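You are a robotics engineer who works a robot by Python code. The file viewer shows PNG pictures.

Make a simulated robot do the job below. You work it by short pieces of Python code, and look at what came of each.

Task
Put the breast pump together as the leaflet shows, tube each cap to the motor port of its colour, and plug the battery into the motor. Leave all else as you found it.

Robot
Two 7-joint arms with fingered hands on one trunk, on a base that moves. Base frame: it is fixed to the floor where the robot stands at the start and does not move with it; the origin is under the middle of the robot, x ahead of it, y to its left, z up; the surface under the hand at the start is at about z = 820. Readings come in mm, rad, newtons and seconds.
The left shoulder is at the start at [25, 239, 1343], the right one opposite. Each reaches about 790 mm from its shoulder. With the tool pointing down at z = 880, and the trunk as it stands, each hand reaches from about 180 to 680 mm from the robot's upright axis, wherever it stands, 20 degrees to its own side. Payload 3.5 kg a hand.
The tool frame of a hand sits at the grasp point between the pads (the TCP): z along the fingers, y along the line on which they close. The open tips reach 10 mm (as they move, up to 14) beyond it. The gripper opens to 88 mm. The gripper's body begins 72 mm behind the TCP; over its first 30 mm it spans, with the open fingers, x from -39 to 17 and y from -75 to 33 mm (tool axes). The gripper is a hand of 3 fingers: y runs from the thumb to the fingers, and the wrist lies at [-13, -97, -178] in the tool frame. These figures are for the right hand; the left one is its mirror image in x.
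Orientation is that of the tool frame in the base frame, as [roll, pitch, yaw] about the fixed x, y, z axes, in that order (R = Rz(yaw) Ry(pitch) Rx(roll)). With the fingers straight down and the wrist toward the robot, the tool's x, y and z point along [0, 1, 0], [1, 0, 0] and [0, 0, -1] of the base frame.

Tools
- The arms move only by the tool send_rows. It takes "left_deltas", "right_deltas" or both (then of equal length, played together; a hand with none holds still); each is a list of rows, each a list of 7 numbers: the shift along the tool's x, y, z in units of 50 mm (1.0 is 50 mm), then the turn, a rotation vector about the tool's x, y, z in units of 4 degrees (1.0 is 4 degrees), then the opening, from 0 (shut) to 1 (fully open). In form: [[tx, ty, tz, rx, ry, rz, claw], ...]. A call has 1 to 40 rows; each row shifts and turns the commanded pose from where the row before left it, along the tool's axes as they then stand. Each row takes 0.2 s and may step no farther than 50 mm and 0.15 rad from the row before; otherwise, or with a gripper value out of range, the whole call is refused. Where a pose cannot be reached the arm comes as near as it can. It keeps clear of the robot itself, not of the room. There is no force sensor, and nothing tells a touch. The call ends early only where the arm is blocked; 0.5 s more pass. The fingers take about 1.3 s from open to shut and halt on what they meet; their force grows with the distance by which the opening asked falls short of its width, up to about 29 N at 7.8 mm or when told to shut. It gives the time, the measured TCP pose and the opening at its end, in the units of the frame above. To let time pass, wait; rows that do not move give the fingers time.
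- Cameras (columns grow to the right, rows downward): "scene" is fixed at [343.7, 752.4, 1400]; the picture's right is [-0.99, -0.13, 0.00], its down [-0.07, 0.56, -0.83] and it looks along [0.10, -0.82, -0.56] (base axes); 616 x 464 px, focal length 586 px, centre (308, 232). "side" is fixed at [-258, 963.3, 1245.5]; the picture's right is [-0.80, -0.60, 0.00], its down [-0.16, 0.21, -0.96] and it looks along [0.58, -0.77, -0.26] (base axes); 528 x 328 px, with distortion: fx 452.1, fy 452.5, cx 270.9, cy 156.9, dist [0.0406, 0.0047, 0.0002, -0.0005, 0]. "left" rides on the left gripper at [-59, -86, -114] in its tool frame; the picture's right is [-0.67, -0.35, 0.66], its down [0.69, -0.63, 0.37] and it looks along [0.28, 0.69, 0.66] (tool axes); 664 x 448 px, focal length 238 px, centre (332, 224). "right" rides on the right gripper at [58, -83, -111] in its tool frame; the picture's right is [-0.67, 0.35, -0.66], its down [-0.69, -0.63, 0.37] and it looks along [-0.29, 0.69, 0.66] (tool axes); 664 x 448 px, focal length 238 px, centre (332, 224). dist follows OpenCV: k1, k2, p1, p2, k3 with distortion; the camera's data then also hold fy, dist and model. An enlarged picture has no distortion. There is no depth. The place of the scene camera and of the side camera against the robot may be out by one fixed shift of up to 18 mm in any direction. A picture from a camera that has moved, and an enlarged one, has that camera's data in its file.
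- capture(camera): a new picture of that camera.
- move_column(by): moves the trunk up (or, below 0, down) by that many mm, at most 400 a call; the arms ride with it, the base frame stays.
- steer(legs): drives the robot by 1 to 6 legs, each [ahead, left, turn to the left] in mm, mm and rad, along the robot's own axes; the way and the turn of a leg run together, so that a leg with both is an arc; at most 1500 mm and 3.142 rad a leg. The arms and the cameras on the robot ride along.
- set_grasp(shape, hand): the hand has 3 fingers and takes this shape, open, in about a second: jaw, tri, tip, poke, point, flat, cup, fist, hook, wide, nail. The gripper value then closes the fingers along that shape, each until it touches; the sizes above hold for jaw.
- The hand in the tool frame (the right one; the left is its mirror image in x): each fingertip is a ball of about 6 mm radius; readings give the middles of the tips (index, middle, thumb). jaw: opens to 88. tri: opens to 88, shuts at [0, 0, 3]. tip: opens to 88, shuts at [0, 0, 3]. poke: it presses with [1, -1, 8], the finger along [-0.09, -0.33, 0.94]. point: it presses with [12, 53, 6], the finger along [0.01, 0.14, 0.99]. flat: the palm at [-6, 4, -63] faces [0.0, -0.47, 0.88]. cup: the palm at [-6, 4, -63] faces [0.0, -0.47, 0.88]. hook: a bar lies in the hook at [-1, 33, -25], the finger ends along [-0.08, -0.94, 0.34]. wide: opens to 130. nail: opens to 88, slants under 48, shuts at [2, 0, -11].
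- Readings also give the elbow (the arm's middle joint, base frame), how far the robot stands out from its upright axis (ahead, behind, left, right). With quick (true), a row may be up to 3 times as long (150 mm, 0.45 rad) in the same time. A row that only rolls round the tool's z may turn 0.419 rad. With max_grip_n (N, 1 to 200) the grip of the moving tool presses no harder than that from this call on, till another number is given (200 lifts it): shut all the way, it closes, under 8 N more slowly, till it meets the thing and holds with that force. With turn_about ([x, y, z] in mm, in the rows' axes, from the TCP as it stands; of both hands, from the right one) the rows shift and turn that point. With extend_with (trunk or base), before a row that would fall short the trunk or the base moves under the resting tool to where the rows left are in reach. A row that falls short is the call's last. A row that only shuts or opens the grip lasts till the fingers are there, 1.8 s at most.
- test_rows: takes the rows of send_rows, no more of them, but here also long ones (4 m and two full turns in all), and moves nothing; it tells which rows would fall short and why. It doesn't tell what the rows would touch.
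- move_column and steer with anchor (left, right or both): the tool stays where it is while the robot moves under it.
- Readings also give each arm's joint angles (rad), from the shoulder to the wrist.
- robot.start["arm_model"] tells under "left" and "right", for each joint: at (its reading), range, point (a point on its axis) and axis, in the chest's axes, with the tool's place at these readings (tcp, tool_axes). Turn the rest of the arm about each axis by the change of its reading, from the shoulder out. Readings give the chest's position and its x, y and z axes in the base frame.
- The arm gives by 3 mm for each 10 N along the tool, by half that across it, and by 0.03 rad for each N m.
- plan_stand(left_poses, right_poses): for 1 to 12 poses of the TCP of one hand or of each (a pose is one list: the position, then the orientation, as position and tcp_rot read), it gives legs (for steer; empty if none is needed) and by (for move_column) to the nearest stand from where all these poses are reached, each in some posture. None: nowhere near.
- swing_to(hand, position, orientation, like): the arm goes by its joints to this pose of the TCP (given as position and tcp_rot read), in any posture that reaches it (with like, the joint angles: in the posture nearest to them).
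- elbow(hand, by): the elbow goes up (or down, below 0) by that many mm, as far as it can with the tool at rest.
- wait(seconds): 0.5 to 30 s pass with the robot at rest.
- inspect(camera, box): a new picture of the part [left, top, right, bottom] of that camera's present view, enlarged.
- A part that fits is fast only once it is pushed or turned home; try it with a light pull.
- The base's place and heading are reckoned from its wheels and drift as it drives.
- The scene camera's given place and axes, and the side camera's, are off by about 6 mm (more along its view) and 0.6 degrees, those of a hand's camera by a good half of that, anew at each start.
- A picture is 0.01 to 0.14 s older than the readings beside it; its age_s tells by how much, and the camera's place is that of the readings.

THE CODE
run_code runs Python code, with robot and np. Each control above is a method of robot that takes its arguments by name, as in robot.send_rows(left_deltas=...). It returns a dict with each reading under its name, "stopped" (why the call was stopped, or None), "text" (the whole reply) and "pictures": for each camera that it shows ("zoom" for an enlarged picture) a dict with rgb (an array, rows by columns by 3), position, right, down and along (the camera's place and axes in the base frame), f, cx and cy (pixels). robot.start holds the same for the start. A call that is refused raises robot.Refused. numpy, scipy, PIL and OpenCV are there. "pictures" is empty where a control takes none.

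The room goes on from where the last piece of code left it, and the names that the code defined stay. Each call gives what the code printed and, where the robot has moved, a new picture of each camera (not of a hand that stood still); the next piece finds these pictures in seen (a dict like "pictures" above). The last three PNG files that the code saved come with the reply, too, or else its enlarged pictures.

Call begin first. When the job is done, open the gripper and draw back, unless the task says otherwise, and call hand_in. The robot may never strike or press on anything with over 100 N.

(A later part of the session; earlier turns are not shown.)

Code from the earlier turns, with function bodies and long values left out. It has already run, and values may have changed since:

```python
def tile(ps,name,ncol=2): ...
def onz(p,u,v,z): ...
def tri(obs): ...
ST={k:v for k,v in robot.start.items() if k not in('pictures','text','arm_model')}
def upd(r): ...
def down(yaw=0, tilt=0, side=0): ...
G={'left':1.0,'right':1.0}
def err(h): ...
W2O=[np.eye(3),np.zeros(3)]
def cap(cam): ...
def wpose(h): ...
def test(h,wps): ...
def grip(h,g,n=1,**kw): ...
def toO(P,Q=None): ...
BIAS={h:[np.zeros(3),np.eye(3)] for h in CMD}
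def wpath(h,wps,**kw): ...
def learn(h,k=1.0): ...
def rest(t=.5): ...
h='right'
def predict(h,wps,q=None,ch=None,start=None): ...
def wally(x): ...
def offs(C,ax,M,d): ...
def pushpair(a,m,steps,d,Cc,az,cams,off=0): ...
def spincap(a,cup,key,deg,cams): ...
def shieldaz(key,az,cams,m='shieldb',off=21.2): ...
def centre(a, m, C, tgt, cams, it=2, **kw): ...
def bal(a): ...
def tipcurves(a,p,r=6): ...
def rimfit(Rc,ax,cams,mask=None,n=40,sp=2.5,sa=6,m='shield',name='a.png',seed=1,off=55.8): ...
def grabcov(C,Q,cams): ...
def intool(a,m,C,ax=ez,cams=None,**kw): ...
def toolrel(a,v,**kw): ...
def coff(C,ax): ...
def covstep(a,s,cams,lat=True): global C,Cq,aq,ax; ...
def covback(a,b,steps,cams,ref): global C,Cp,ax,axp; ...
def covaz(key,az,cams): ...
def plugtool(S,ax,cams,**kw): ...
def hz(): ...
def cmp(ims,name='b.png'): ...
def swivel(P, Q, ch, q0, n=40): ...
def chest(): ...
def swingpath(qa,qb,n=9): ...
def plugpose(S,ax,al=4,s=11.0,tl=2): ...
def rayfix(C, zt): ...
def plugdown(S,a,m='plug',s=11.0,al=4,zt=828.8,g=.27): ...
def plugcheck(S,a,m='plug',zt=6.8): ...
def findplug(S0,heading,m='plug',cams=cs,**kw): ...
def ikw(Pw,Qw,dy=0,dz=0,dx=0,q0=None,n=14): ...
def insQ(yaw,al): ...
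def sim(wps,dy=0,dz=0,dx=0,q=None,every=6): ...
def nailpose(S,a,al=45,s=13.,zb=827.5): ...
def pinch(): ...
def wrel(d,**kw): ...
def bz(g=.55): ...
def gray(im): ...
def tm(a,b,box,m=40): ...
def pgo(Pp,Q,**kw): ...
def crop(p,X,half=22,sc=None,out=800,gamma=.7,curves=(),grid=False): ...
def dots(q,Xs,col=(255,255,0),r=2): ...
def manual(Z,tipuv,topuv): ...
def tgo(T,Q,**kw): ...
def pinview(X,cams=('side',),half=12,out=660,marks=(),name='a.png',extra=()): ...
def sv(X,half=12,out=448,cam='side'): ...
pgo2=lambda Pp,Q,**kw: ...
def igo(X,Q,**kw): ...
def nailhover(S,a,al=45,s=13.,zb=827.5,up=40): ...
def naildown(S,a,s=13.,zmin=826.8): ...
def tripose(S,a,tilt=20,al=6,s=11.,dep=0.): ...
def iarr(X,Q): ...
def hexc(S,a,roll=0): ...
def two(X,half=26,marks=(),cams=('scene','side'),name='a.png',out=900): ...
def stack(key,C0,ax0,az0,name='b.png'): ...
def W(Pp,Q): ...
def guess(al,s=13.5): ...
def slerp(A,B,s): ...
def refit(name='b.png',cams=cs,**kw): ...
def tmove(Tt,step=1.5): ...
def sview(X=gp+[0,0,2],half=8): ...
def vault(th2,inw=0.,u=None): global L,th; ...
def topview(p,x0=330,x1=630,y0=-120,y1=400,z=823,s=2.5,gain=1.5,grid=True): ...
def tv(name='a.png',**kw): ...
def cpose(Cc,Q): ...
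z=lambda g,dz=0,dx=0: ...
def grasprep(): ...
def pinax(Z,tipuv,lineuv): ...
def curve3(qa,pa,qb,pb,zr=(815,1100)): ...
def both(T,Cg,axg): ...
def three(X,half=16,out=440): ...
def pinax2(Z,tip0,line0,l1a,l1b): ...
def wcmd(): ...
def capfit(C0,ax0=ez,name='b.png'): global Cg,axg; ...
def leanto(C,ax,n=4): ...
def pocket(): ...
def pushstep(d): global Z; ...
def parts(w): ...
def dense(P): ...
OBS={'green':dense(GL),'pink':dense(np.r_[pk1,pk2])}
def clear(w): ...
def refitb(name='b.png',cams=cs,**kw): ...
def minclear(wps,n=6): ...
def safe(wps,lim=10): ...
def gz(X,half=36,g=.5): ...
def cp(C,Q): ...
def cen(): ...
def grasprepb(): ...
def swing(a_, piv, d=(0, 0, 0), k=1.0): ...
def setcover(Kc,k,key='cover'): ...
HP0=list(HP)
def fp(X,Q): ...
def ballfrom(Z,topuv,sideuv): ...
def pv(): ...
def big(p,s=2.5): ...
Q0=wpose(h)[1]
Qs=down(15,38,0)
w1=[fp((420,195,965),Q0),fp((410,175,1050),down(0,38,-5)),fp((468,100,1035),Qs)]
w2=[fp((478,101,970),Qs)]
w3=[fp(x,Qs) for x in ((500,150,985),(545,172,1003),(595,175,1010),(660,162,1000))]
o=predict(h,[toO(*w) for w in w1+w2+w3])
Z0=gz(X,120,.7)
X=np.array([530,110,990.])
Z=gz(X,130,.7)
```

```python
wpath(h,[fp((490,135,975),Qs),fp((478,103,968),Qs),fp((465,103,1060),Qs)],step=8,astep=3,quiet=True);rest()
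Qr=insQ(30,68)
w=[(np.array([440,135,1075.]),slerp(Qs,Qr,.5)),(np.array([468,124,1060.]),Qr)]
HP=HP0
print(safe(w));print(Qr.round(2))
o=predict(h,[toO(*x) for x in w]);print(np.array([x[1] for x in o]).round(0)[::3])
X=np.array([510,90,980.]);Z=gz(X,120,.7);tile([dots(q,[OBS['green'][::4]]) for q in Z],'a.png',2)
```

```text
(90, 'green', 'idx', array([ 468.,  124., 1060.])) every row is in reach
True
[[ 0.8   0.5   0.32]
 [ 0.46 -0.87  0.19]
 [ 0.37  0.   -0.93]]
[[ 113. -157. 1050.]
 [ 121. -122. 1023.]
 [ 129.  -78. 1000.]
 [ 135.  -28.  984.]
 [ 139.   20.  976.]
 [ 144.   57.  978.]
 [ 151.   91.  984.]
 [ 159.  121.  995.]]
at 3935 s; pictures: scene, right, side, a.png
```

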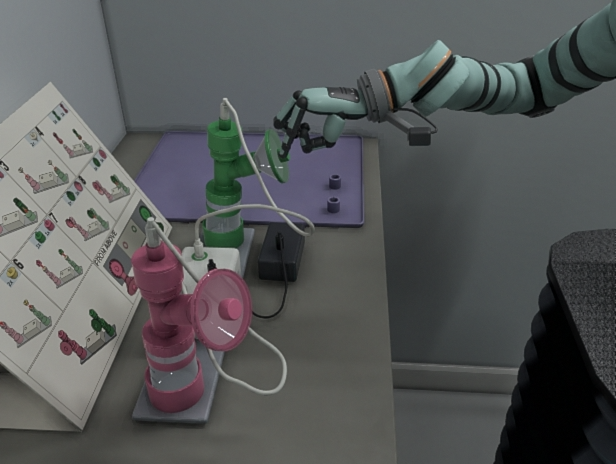

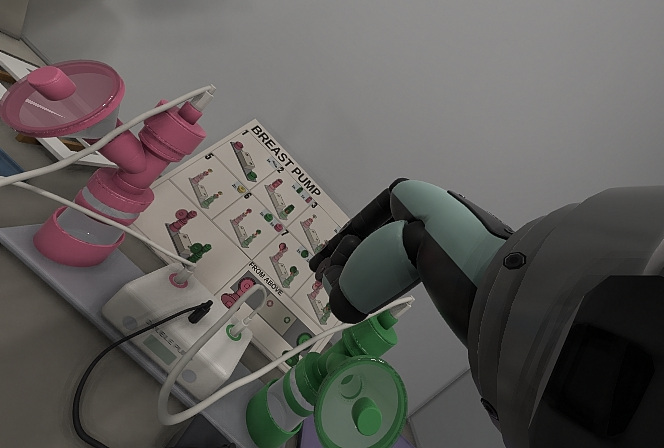

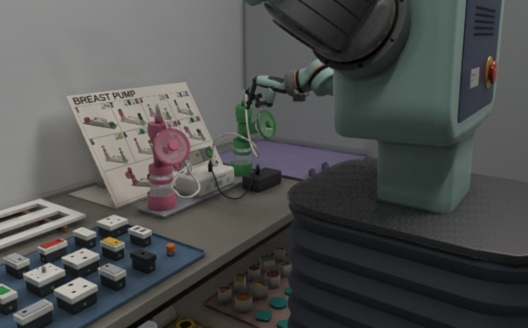

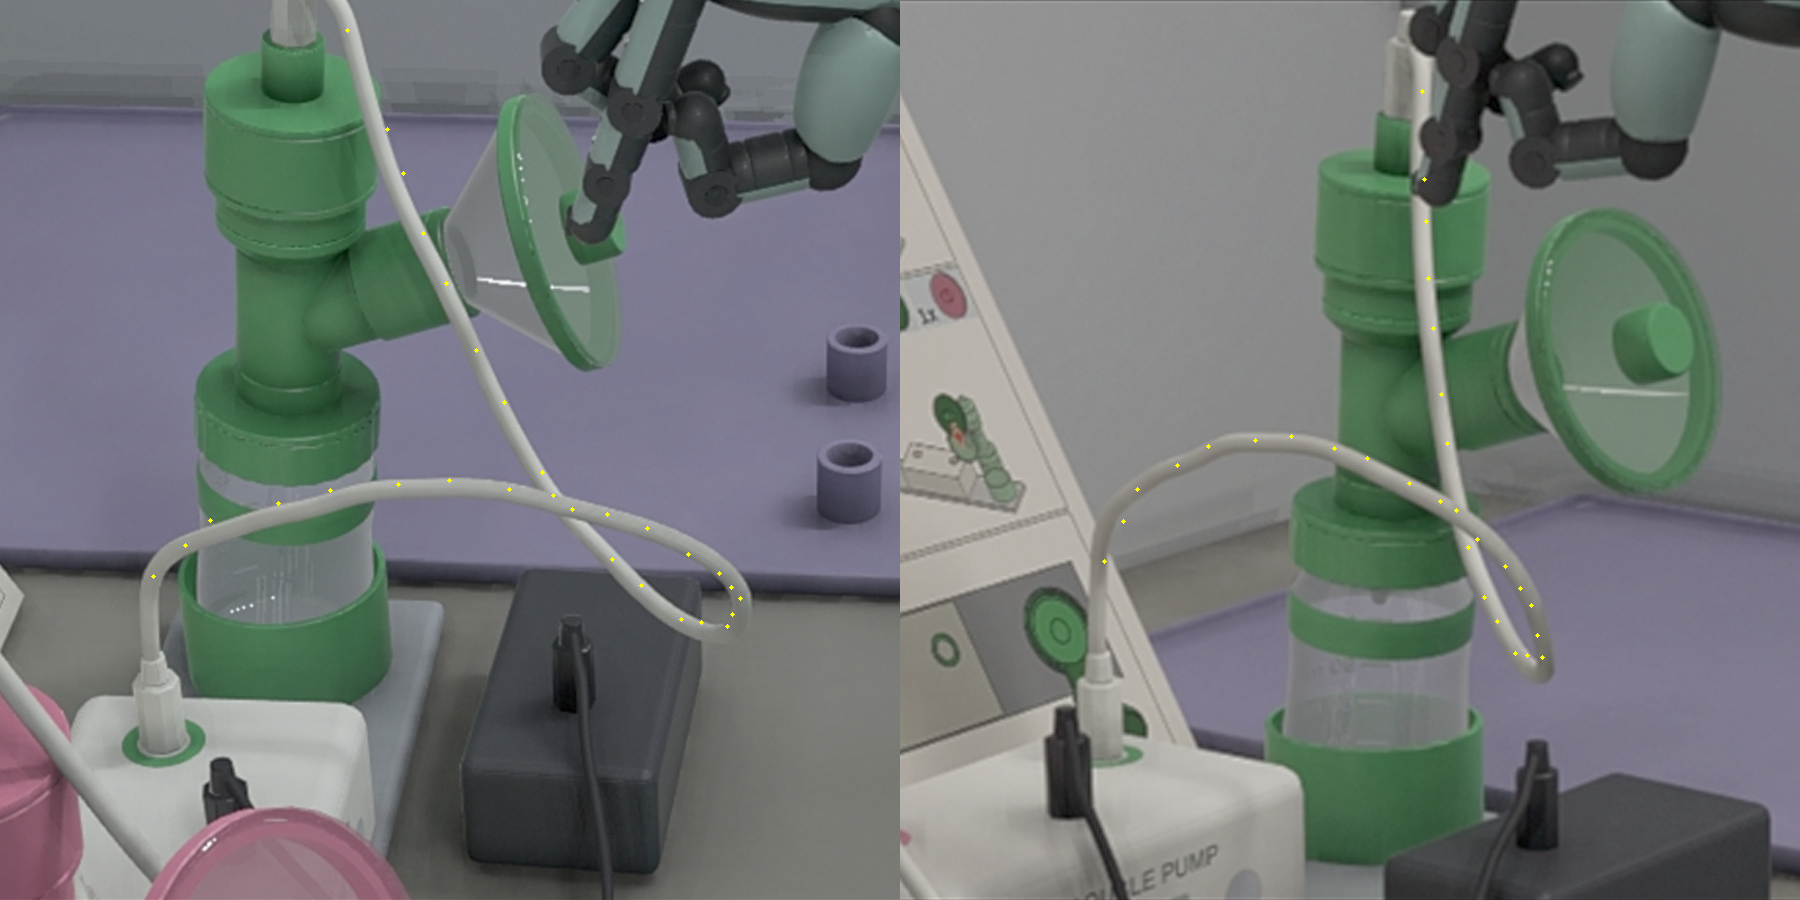

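```python
ps,pd=cap('scene'),cap('side')
A=tri([(ps,50,83),(pd,186,82)]);print(A)
print(onz(ps,161,217,822),onz(ps,81,429,822),onz(pd,107,205,822))
```

```text
(array([ 845.93,  -38.98, 1083.55]), array([1.32, 1.32]))
[728.55 -83.37 822.  ] [668.82 365.68 822.  ] [704.11 370.61 822.  ]
at 3935 s; pictures: none, as the robot has not moved
```

```python
wpath(h,w,step=12,astep=3.5,quiet=True)
upd(robot.set_grasp(shape='jaw',hand=h));G[h]=1.0
grip(h,.36,max_grip_n=5);rest();learn(h)
Pc=np.array([471,126,967.])
wq=[(Pc-45*Qr[:,2],Qr),(Pc,Qr)]
car=[(np.array([472,136,1030.]),insQ(45,66)),(np.array([512,150,1082.]),insQ(65,64)),(np.array([572,152,1100.]),down(-10,15,15)),(np.array([635,148,1085.]),down(0,30,8)),(np.array([695,135,1035.]),down(0,40,5))]
print(test(h,[toO(*x) for x in wq+car]))
for x in wq+car: print(clear(x))
wpath(h,wq,step=8,astep=3,quiet=True);rest()
Z=gz(Pc+[0,0,20],70,.7);tile(Z,'a.png',2)
```

```text
right width 31.1 [[5.6, 22.1, 3.9], [-9.0, 22.0, 3.2], [-0.6, -23.1, 3.3]]
every row is in reach
green 48 idx | pink 157 cam | cover 66 idx | pcover 134 cam
green 14 idx | pink 126 cam | cover 58 kn2 | pcover 98 cam
green 58 idx | pink 168 cam | cover 85 kn2 | pcover 144 thumb
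green 102 kn2 | pink 168 thumb | cover 129 kn2 | pcover 163 thumb
green 130 thumb | pink 150 thumb | cover 164 thumb | pcover 172 cam
green 113 flange | pink 120 cam | cover 139 flange | pcover 139 cam
green 61 wrist | pink 97 cam | cover 82 wrist | pcover 124 cam
at 3947 s; pictures: scene, right, side, a.png
```

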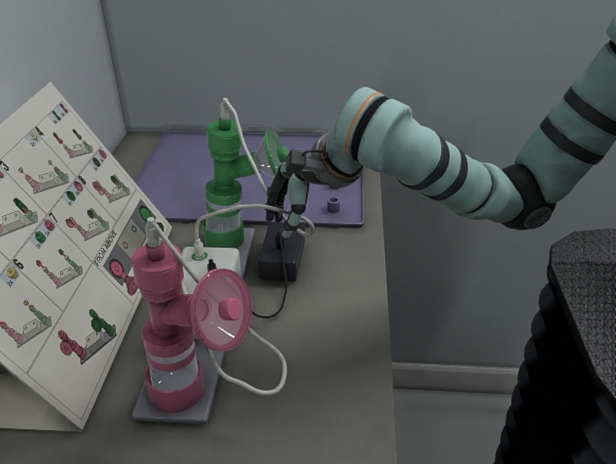

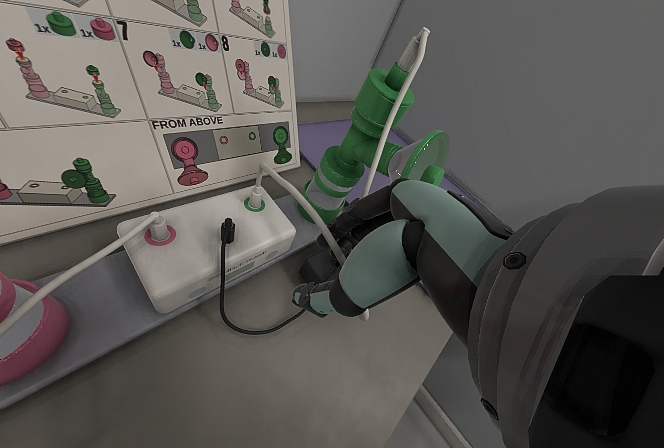

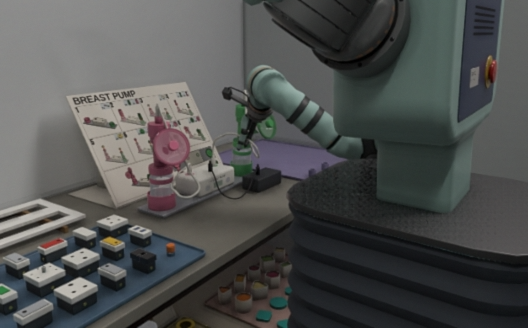

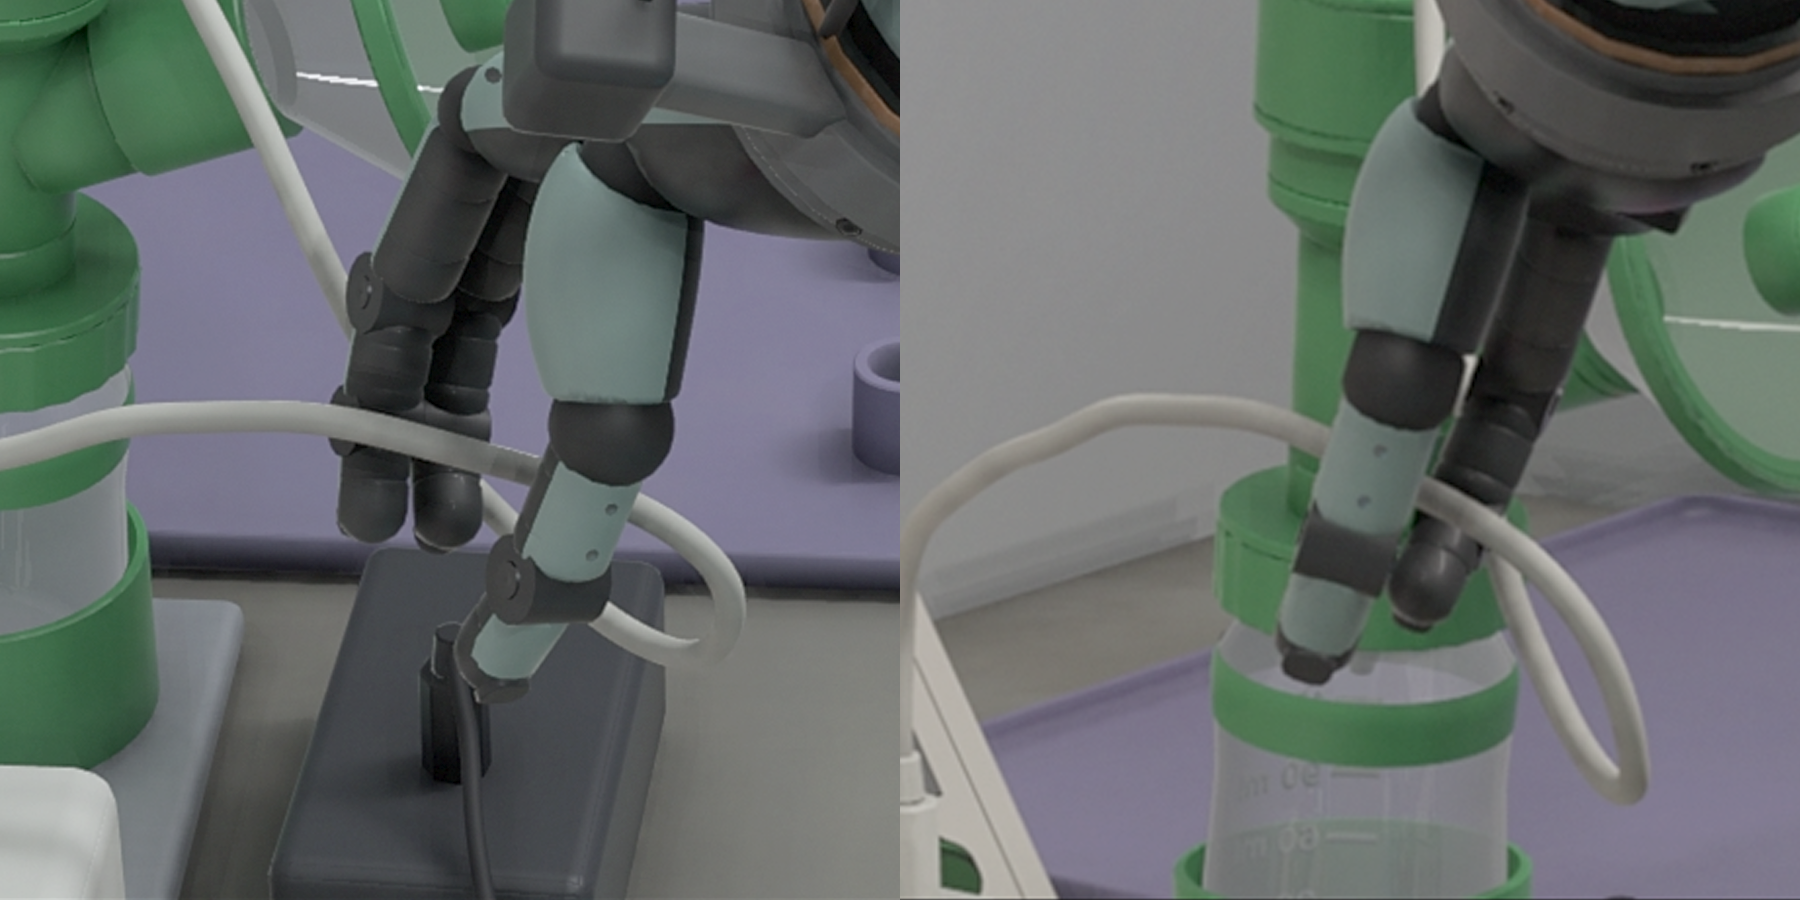

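```python
grip(h,.02,max_grip_n=4)
c1=[(np.array([476,133,1005.]),insQ(42,67)),(np.array([505,145,1050.]),insQ(60,65))]
wpath(h,c1,step=6,astep=2.5,quiet=True);rest();print(ST['right_width'],err(h))
X=np.array([530,90,1020.]);Z=gz(X,130,.7);tile(Z,'a.png',2)
```

```text
right width 0.9 [[4.8, 6.3, 3.9], [-9.2, 7.0, 3.9], [-0.3, -8.0, 3.3]]
2.3 (array([ 6.8 , -6.44, -7.47]), array([-0.45,  0.62, -0.35]))
at 3954 s; pictures: scene, right, side, a.png
```

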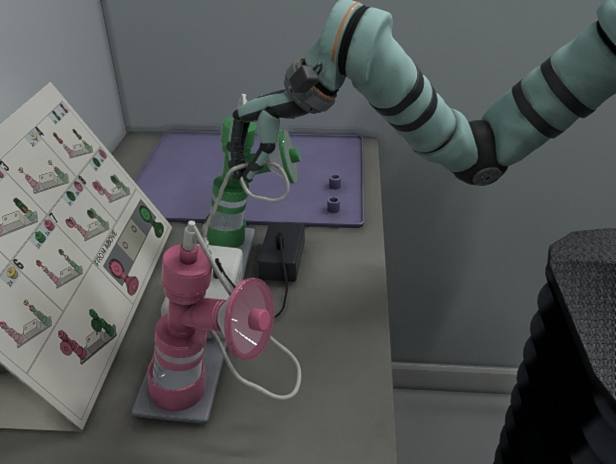

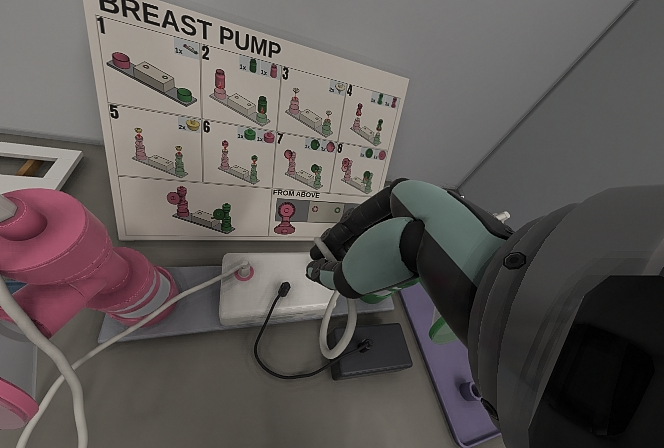

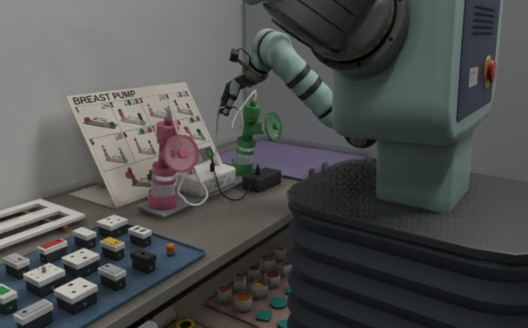

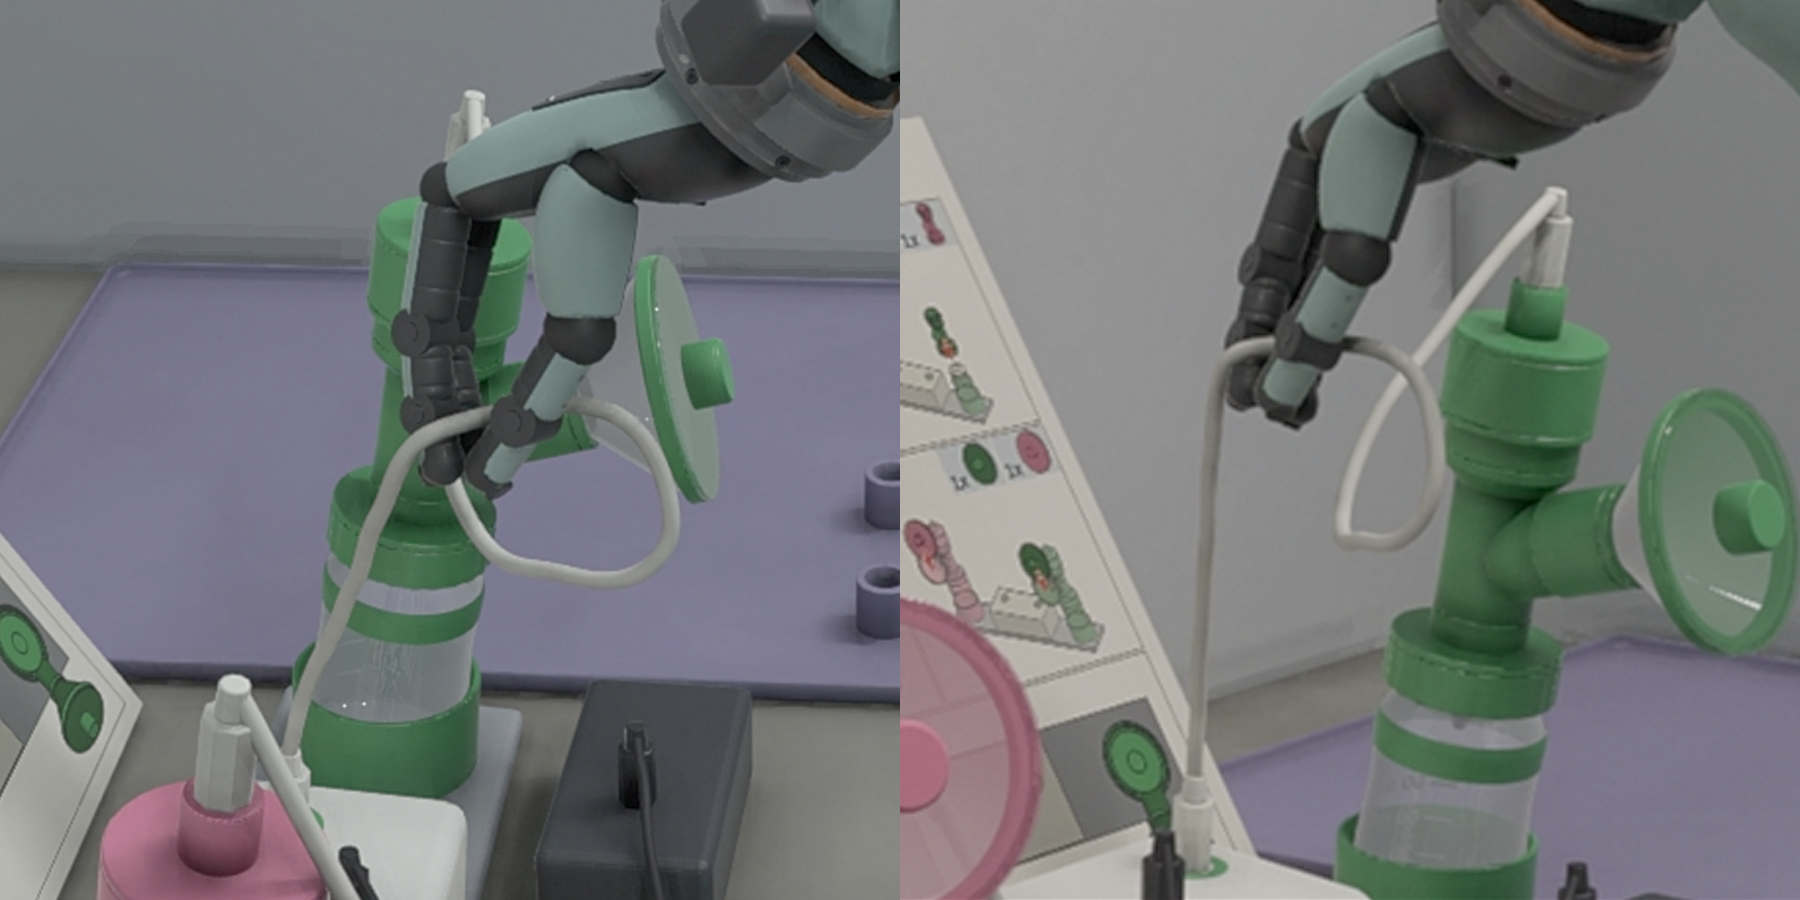

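```python
p,R_=wpose(h);print(p,BIAS[h][0])
wpath(h,[(np.array([508,141,1022.]),insQ(58,65))],step=1.2,astep=1,quiet=True);rest(1);print(ST['right_width'],err(h),wpose(h)[0])
X=np.array([540,130,960.]);Z=gz(X,190,.7);tile(Z,'a.png',2)
```

```text
[ 506.38  145.07 1049.4 ] [ 5.42 -6.51 -6.87]
0.2 (array([ 4.5 , -6.75, -5.97]), array([-0.32,  0.37, -0.65])) [ 507.08  140.77 1022.9 ]
at 3960 s; pictures: scene, right, side, a.png
```

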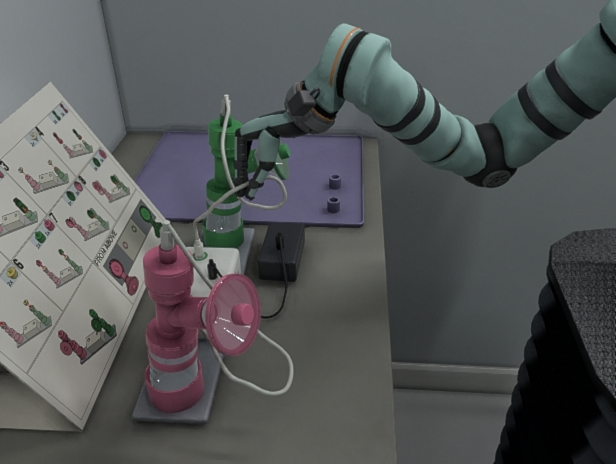

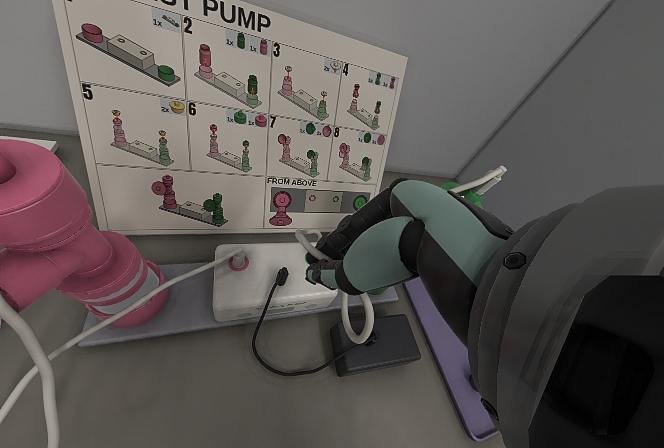

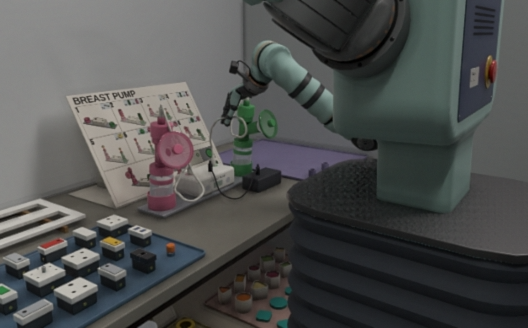

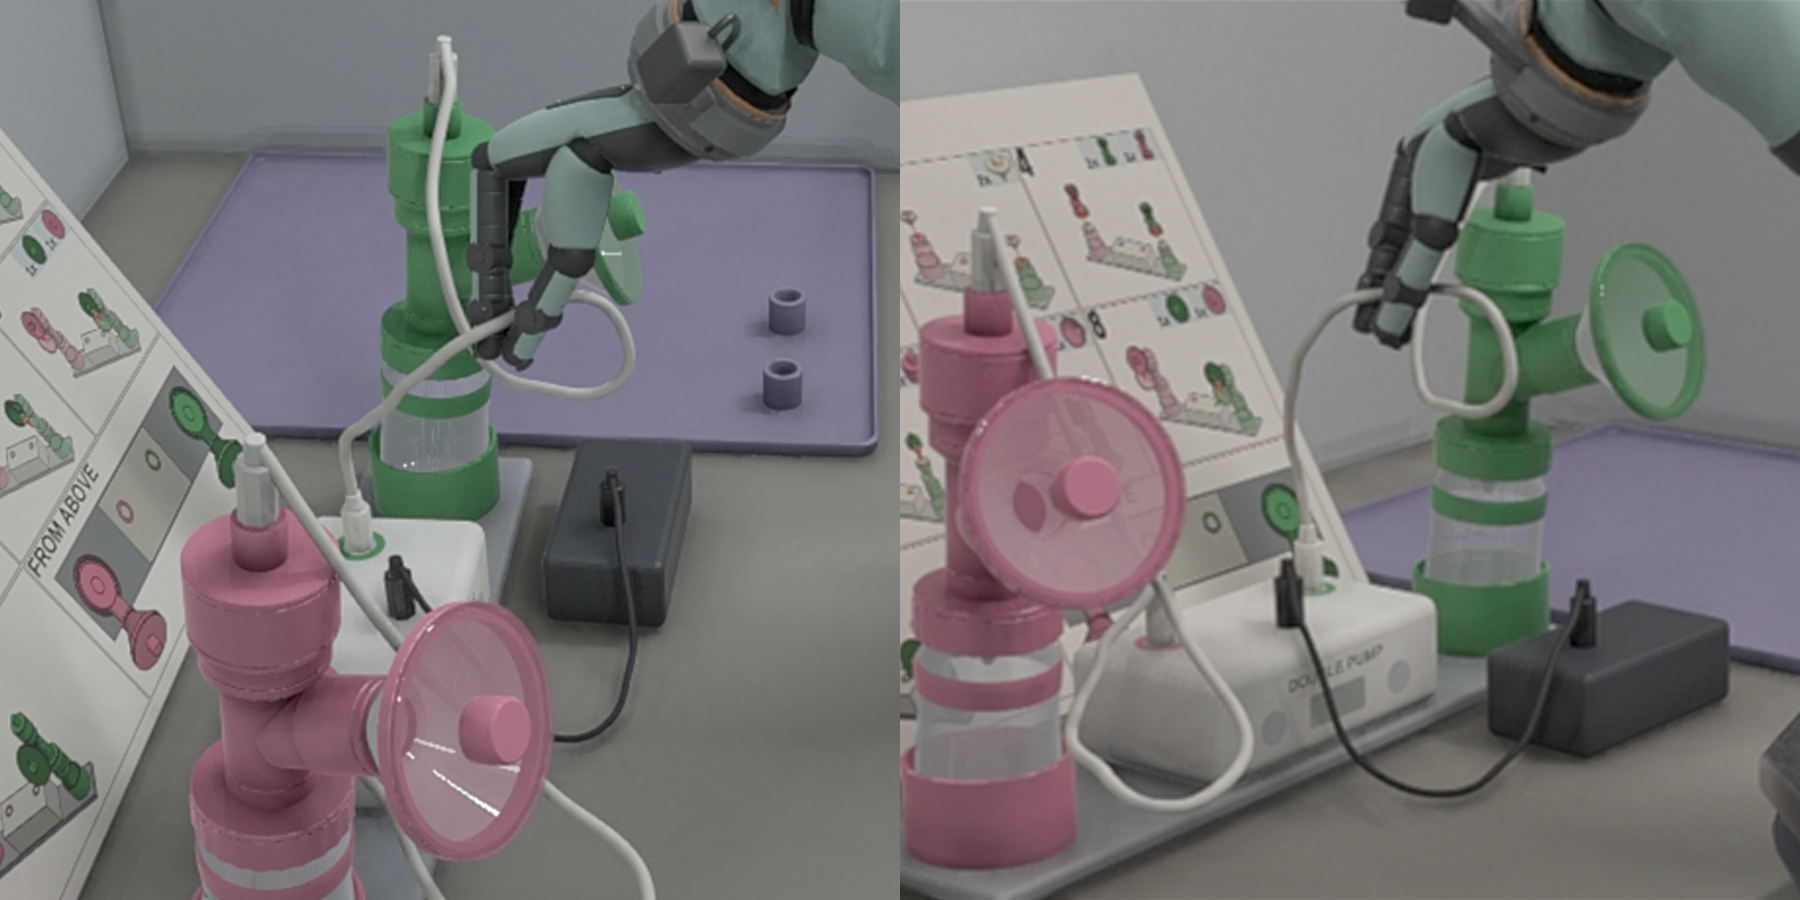

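```python
Cg,axg,azg=stack('g',np.array([571,-9,1053.]),np.array([-.11,.02,1]),6,name='a.png')
Cp,axp,azp=stack('p',np.array([553,305,1053.]),np.array([-.08,0,1]),-14,name='b.png')
def cyl(C,ax,lo,hi,r,n=16):
    ax=np.array(ax)/np.linalg.norm(ax);u=np.cross(ax,[0,1,0]);u/=np.linalg.norm(u);v=np.cross(ax,u);t=np.linspace(0,2*np.pi,n,endpoint=False)
    return np.concatenate([C+s*ax+r*(np.outer(np.cos(t),u)+np.outer(np.sin(t),v)) for s in np.arange(lo,hi+1,10)])
def setstack(C,ax,key): OBS[key]=np.r_[cyl(C,ax,-220,-10,22),cyl(C,ax,0,36,6)]
setstack(Cg,axg,'gst');setstack(Cp,axp,'pst')
def armclear(wps):
    out=[]
    for i,wp in enumerate(wps):
        E=predict(h,[toO(*x) for x in wps[:i+1]])[-1][1]@W2O[0].T+W2O[1];Wr=wp[0]+wp[1]@np.array([-13,-97,-178.])
        S=Wr+np.outer(np.linspace(0,1,20),E-Wr)
        out.append((E.round(0),{k:round(np.linalg.norm(O[None]-S[:,None],axis=2).min()-45) for k,O in OBS.items() if k in('gst','pst','cover','pcover')}))
    return out
car=[(np.array([545,140,1028.]),down(-15,5,18)),(np.array([595,142,1033.]),down(0,15,12)),(np.array([645,142,1023.]),down(10,22,8)),(np.array([688,138,995.]),down(15,28,5)),(np.array([710,132,968.]),down(15,30,5))]
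print(test(h,[toO(*x) for x in car]))
for x,a_ in zip(car,armclear(car)): print(np.linalg.norm(x[0]+[0,0,12]-[597.6,98,910]).round(),clear(x),a_)
```

```text
cap score 153/373 C [ 571.87  -18.   1053.12] ax [-6.37 -0.69 83.59]
cov score 132/303 C [483.7  -25.41 997.39] ax [-70.26  -5.06  19.02]
az 4.9 base [596.52 -15.34 832.51]
  along -52.4 lateral [0.39 0.03 0.84] angle 0.6
cap score 196/384 C [ 549.61  308.65 1053.21] ax [-6.53  1.02 83.39]
cov score 147/337 C [465.89 337.25 997.36] ax [-64.27  15.35  20.12]
az -18.2 base [574.86 304.71 832.68]
  along -52.5 lateral [ 0.38 -0.13  0.86] angle 2.1
every row is in reach
146.0 green 62 thumb | pink 146 cam | cover 109 back2 | pcover 141 cam | gst 94 kn2 | pst 131 cam (array([ 220.,  -50., 1047.]), {'cover': 137, 'pcover': 216, 'gst': 167, 'pst': 211})
142.0 green 69 thumb | pink 134 cam | cover 109 flange | pcover 136 cam | gst 100 back2 | pst 122 cam (array([ 238.,  -64., 1073.]), {'cover': 112, 'pcover': 213, 'gst': 131, 'pst': 201})
141.0 green 59 flange | pink 126 cam | cover 93 wrist | pcover 138 cam | gst 73 flange | pst 114 cam (array([ 254.,  -61., 1090.]), {'cover': 79, 'pcover': 212, 'gst': 86, 'pst': 194})
138.0 green 24 wrist | pink 129 cam | cover 59 wrist | pcover 145 cam | gst 42 wrist | pst 109 cam (array([ 268.,  -45., 1100.]), {'cover': 41, 'pcover': 210, 'gst': 44, 'pst': 184})
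137.0 green -1 wrist | pink 111 cam | cover 45 wrist | pcover 157 cam | gst 19 wrist | pst 116 cam (array([ 280.,  -27., 1108.]), {'cover': 18, 'pcover': 212, 'gst': 21, 'pst': 183})
at 3960 s; pictures: scene, side, a.png, b.png, c.png
```

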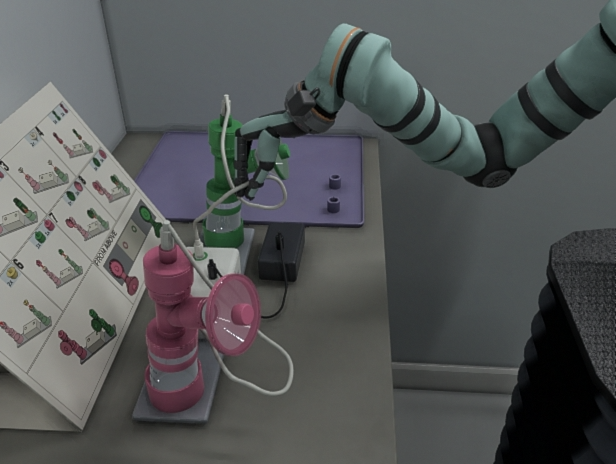

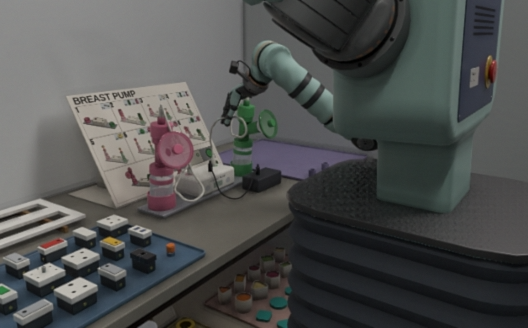

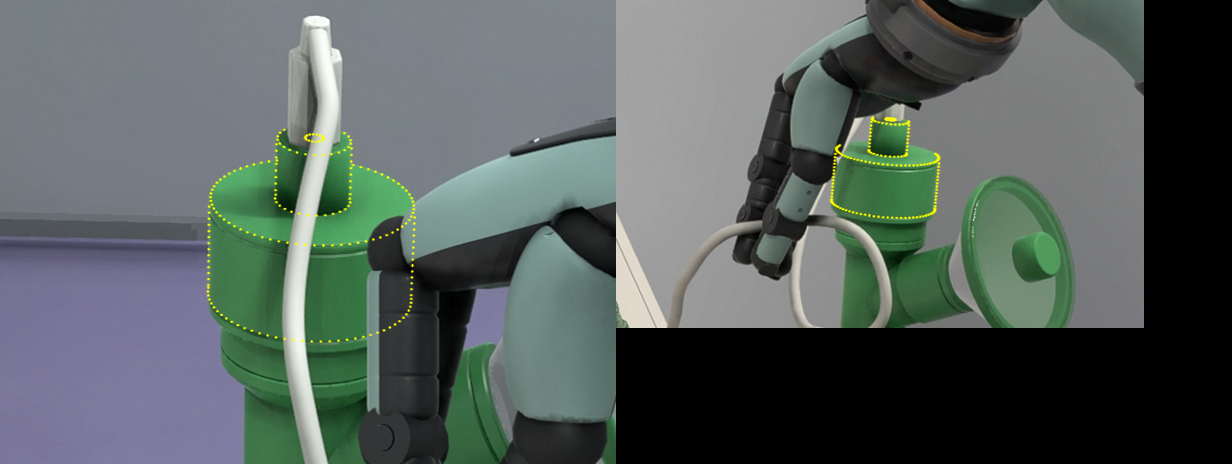

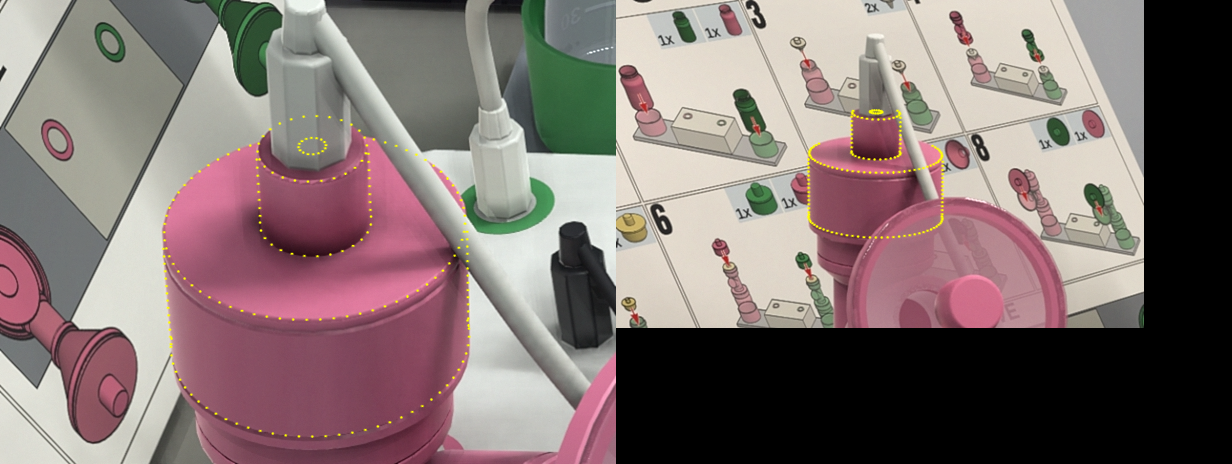

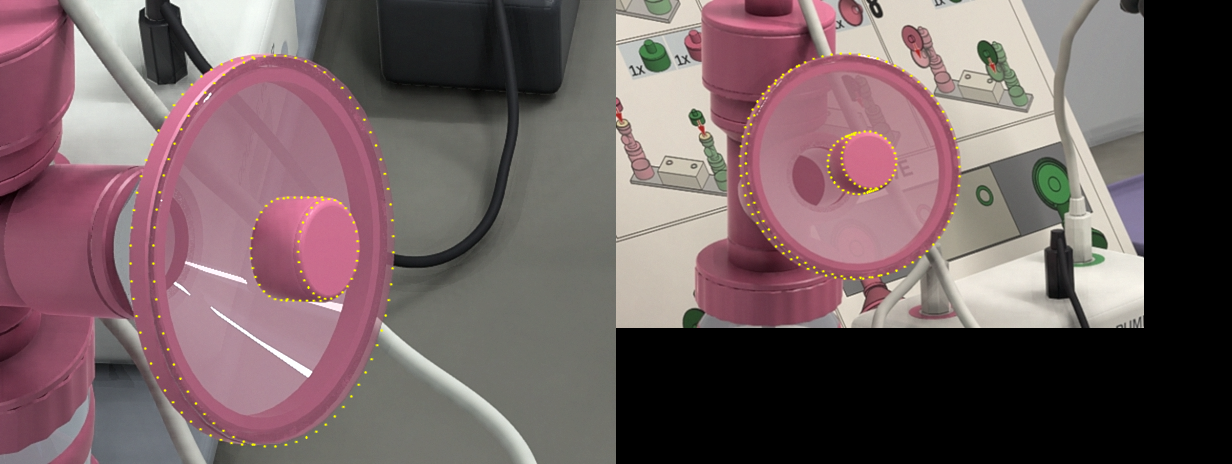

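```python
wpath(h,car[:2],step=5,astep=2,quiet=True);rest();print(ST['right_width'],wpose(h)[0])
X=np.array([590,90,1000.]);Z=gz(X,140,.7);tile(Z,'a.png',2)
```

```text
0.2 [ 593.38  140.03 1035.1 ]
at 3966 s; pictures: scene, right, side, a.png
```

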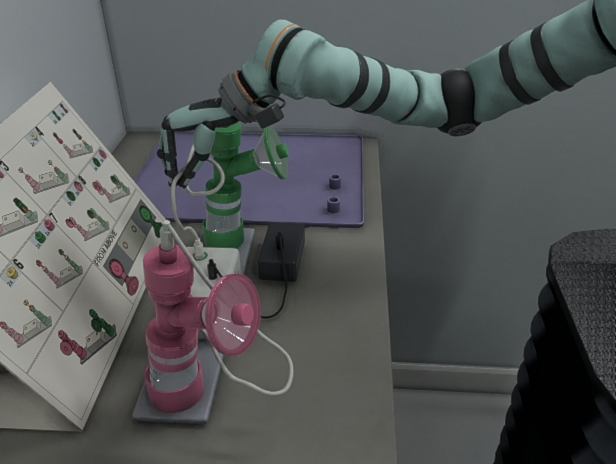

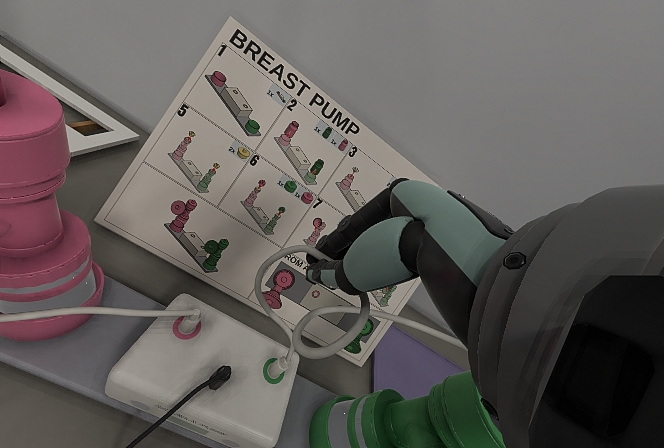

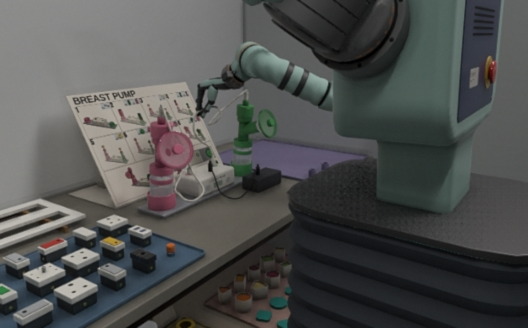

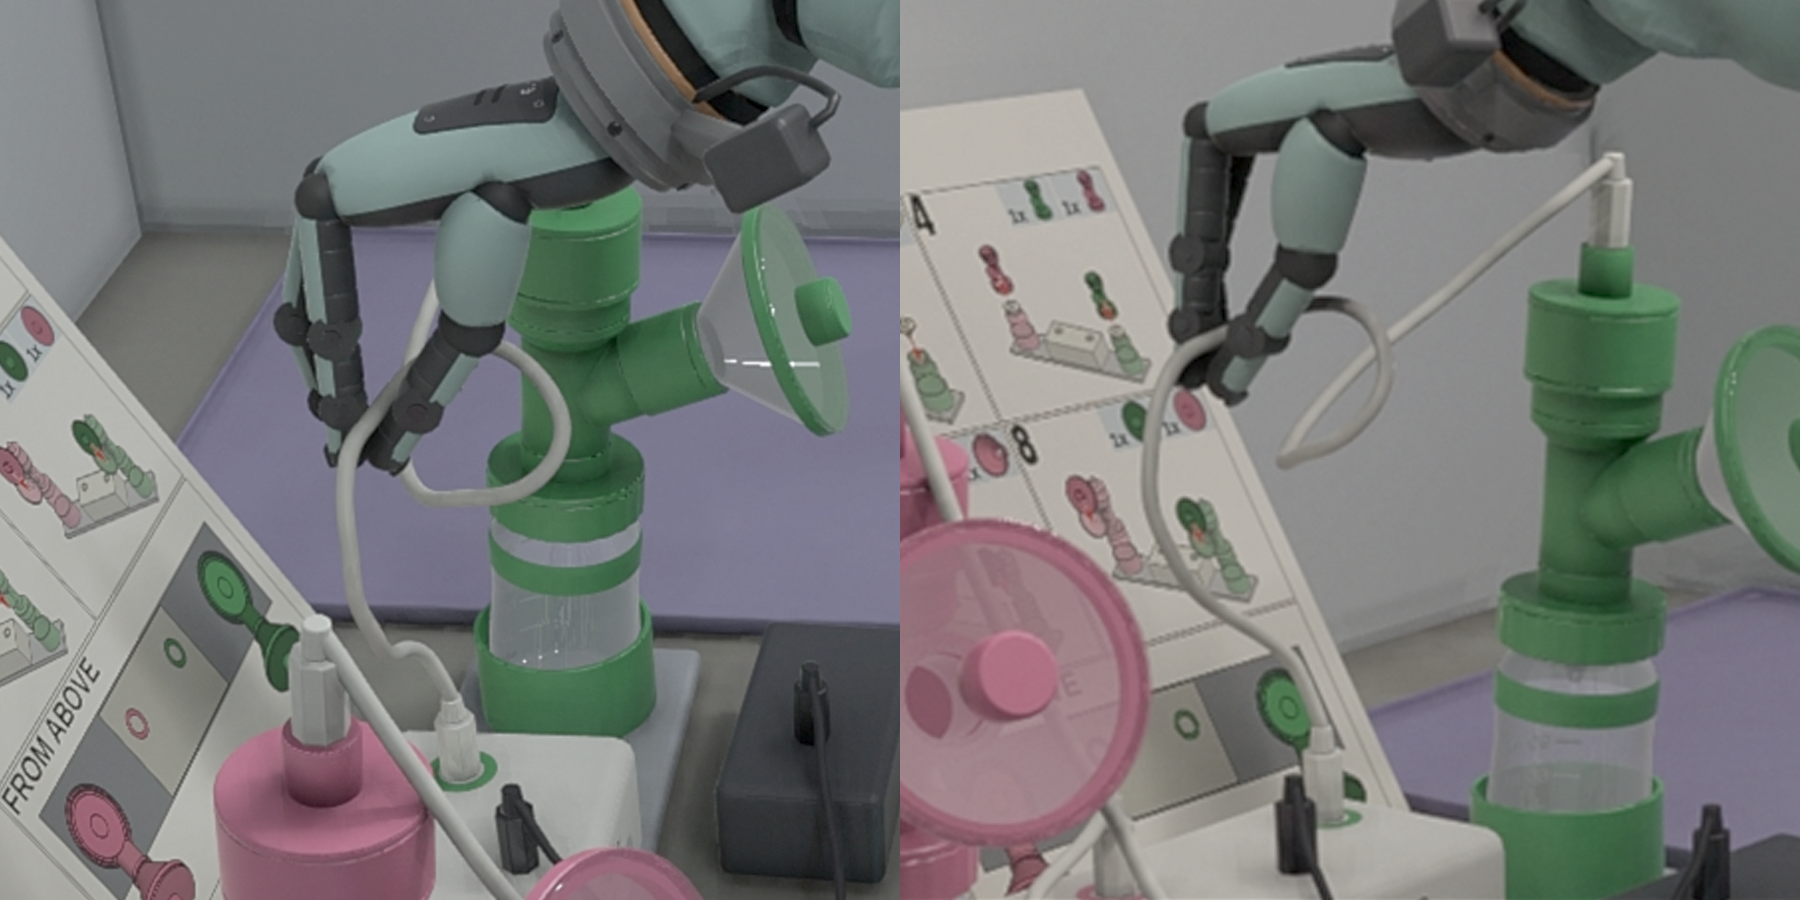

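```python
wpath(h,[car[2],(np.array([680,132,1000.]),down(15,26,5))],step=4,astep=2,quiet=True);rest();print(ST['right_width'],wpose(h)[0])
X=np.array([630,70,1000.]);Z=gz(X,140,.7);tile(Z,'a.png',2)
```

```text
0.2 [ 679.28  129.4  1000.5 ]
at 3971 s; pictures: scene, right, side, a.png
```

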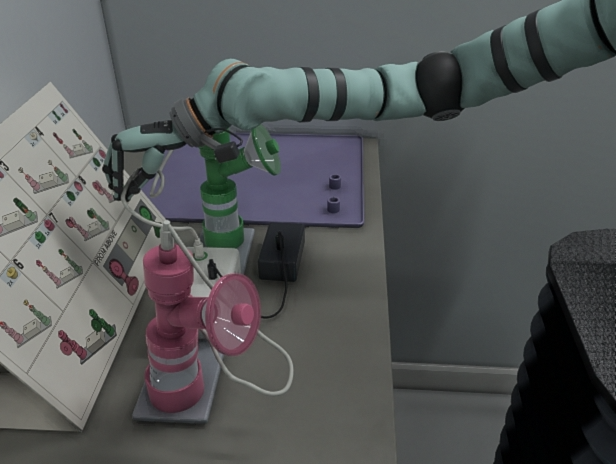

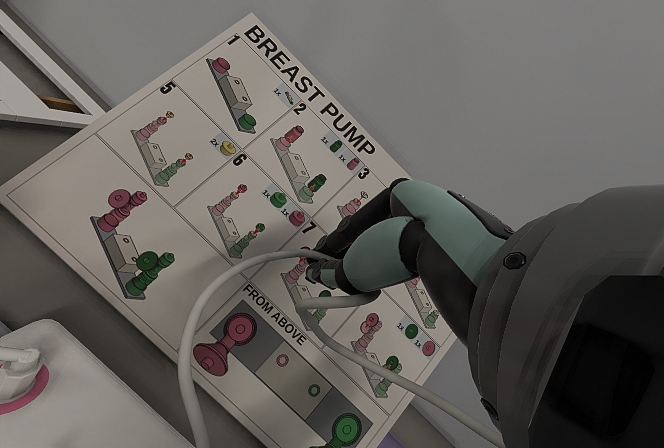

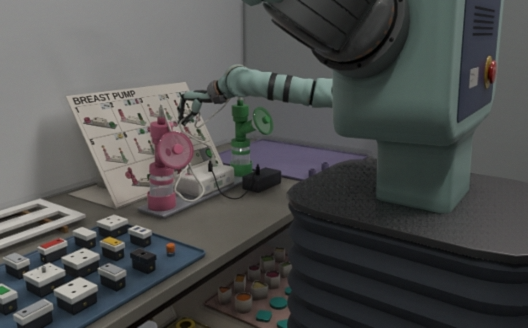

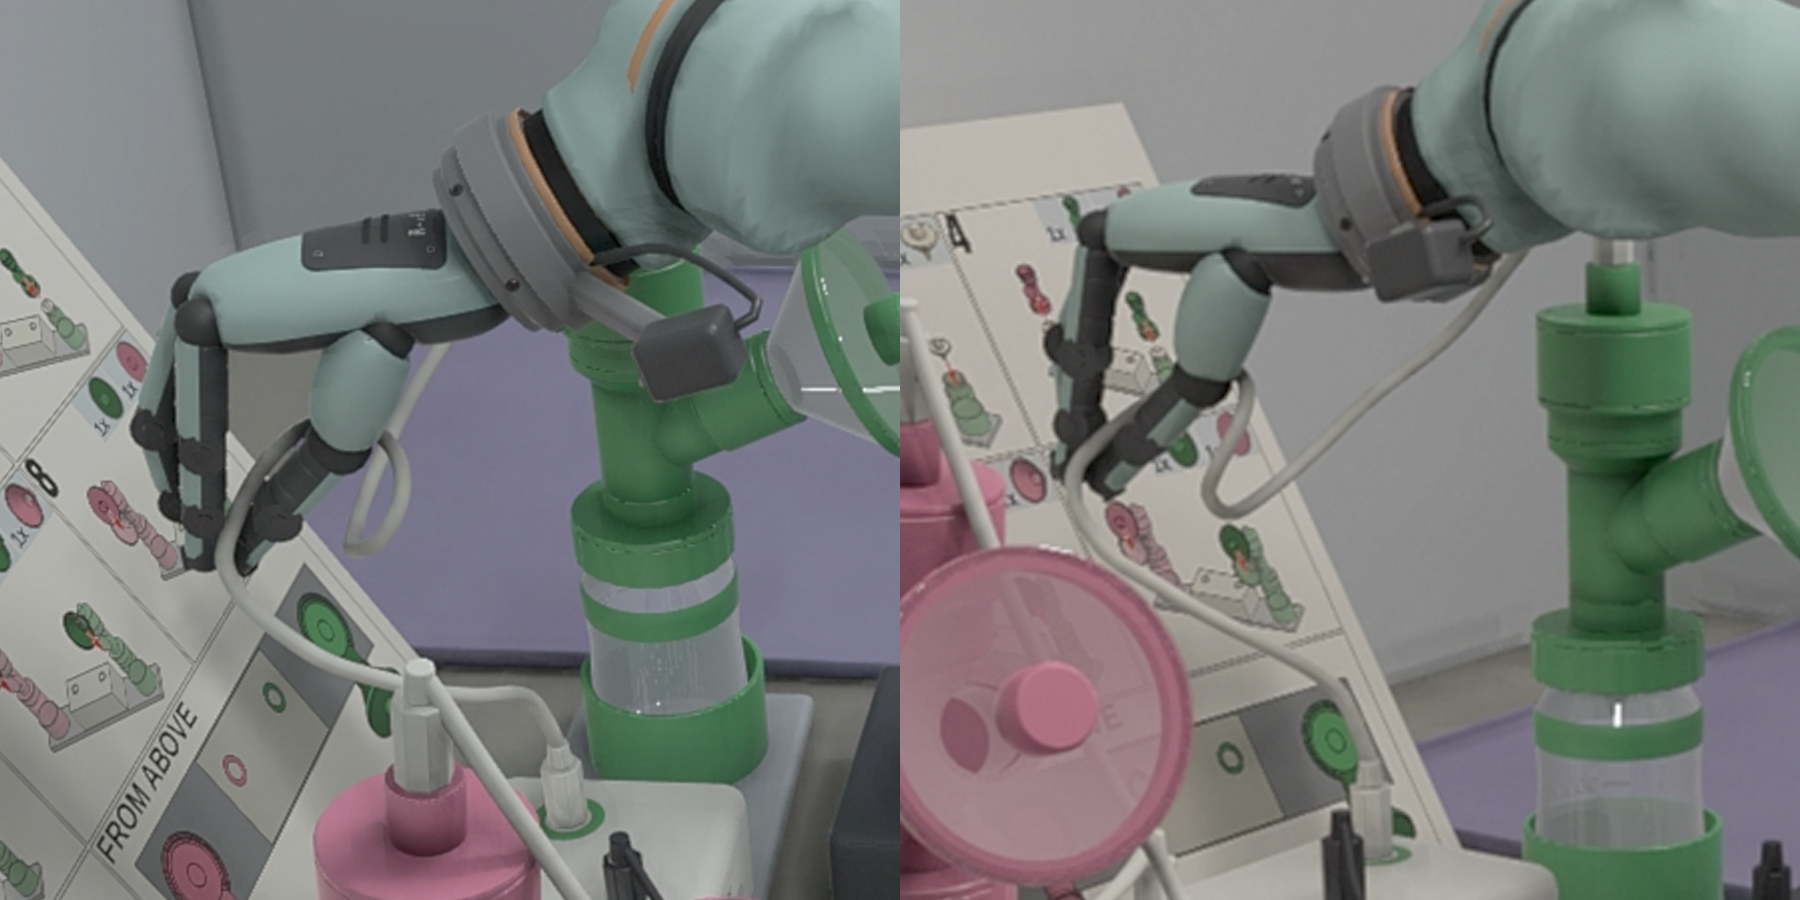

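```python
grip(h,.4,max_grip_n=5);rest(2)
Z=gz(X,140,.7);tile(Z,'a.png',2)
```

```text
right width 34.2 [[5.3, 22.6, 3.4], [-8.8, 23.4, 3.1], [0.1, -24.2, 1.6]]
at 3975 s; pictures: scene, right, side, a.png
```

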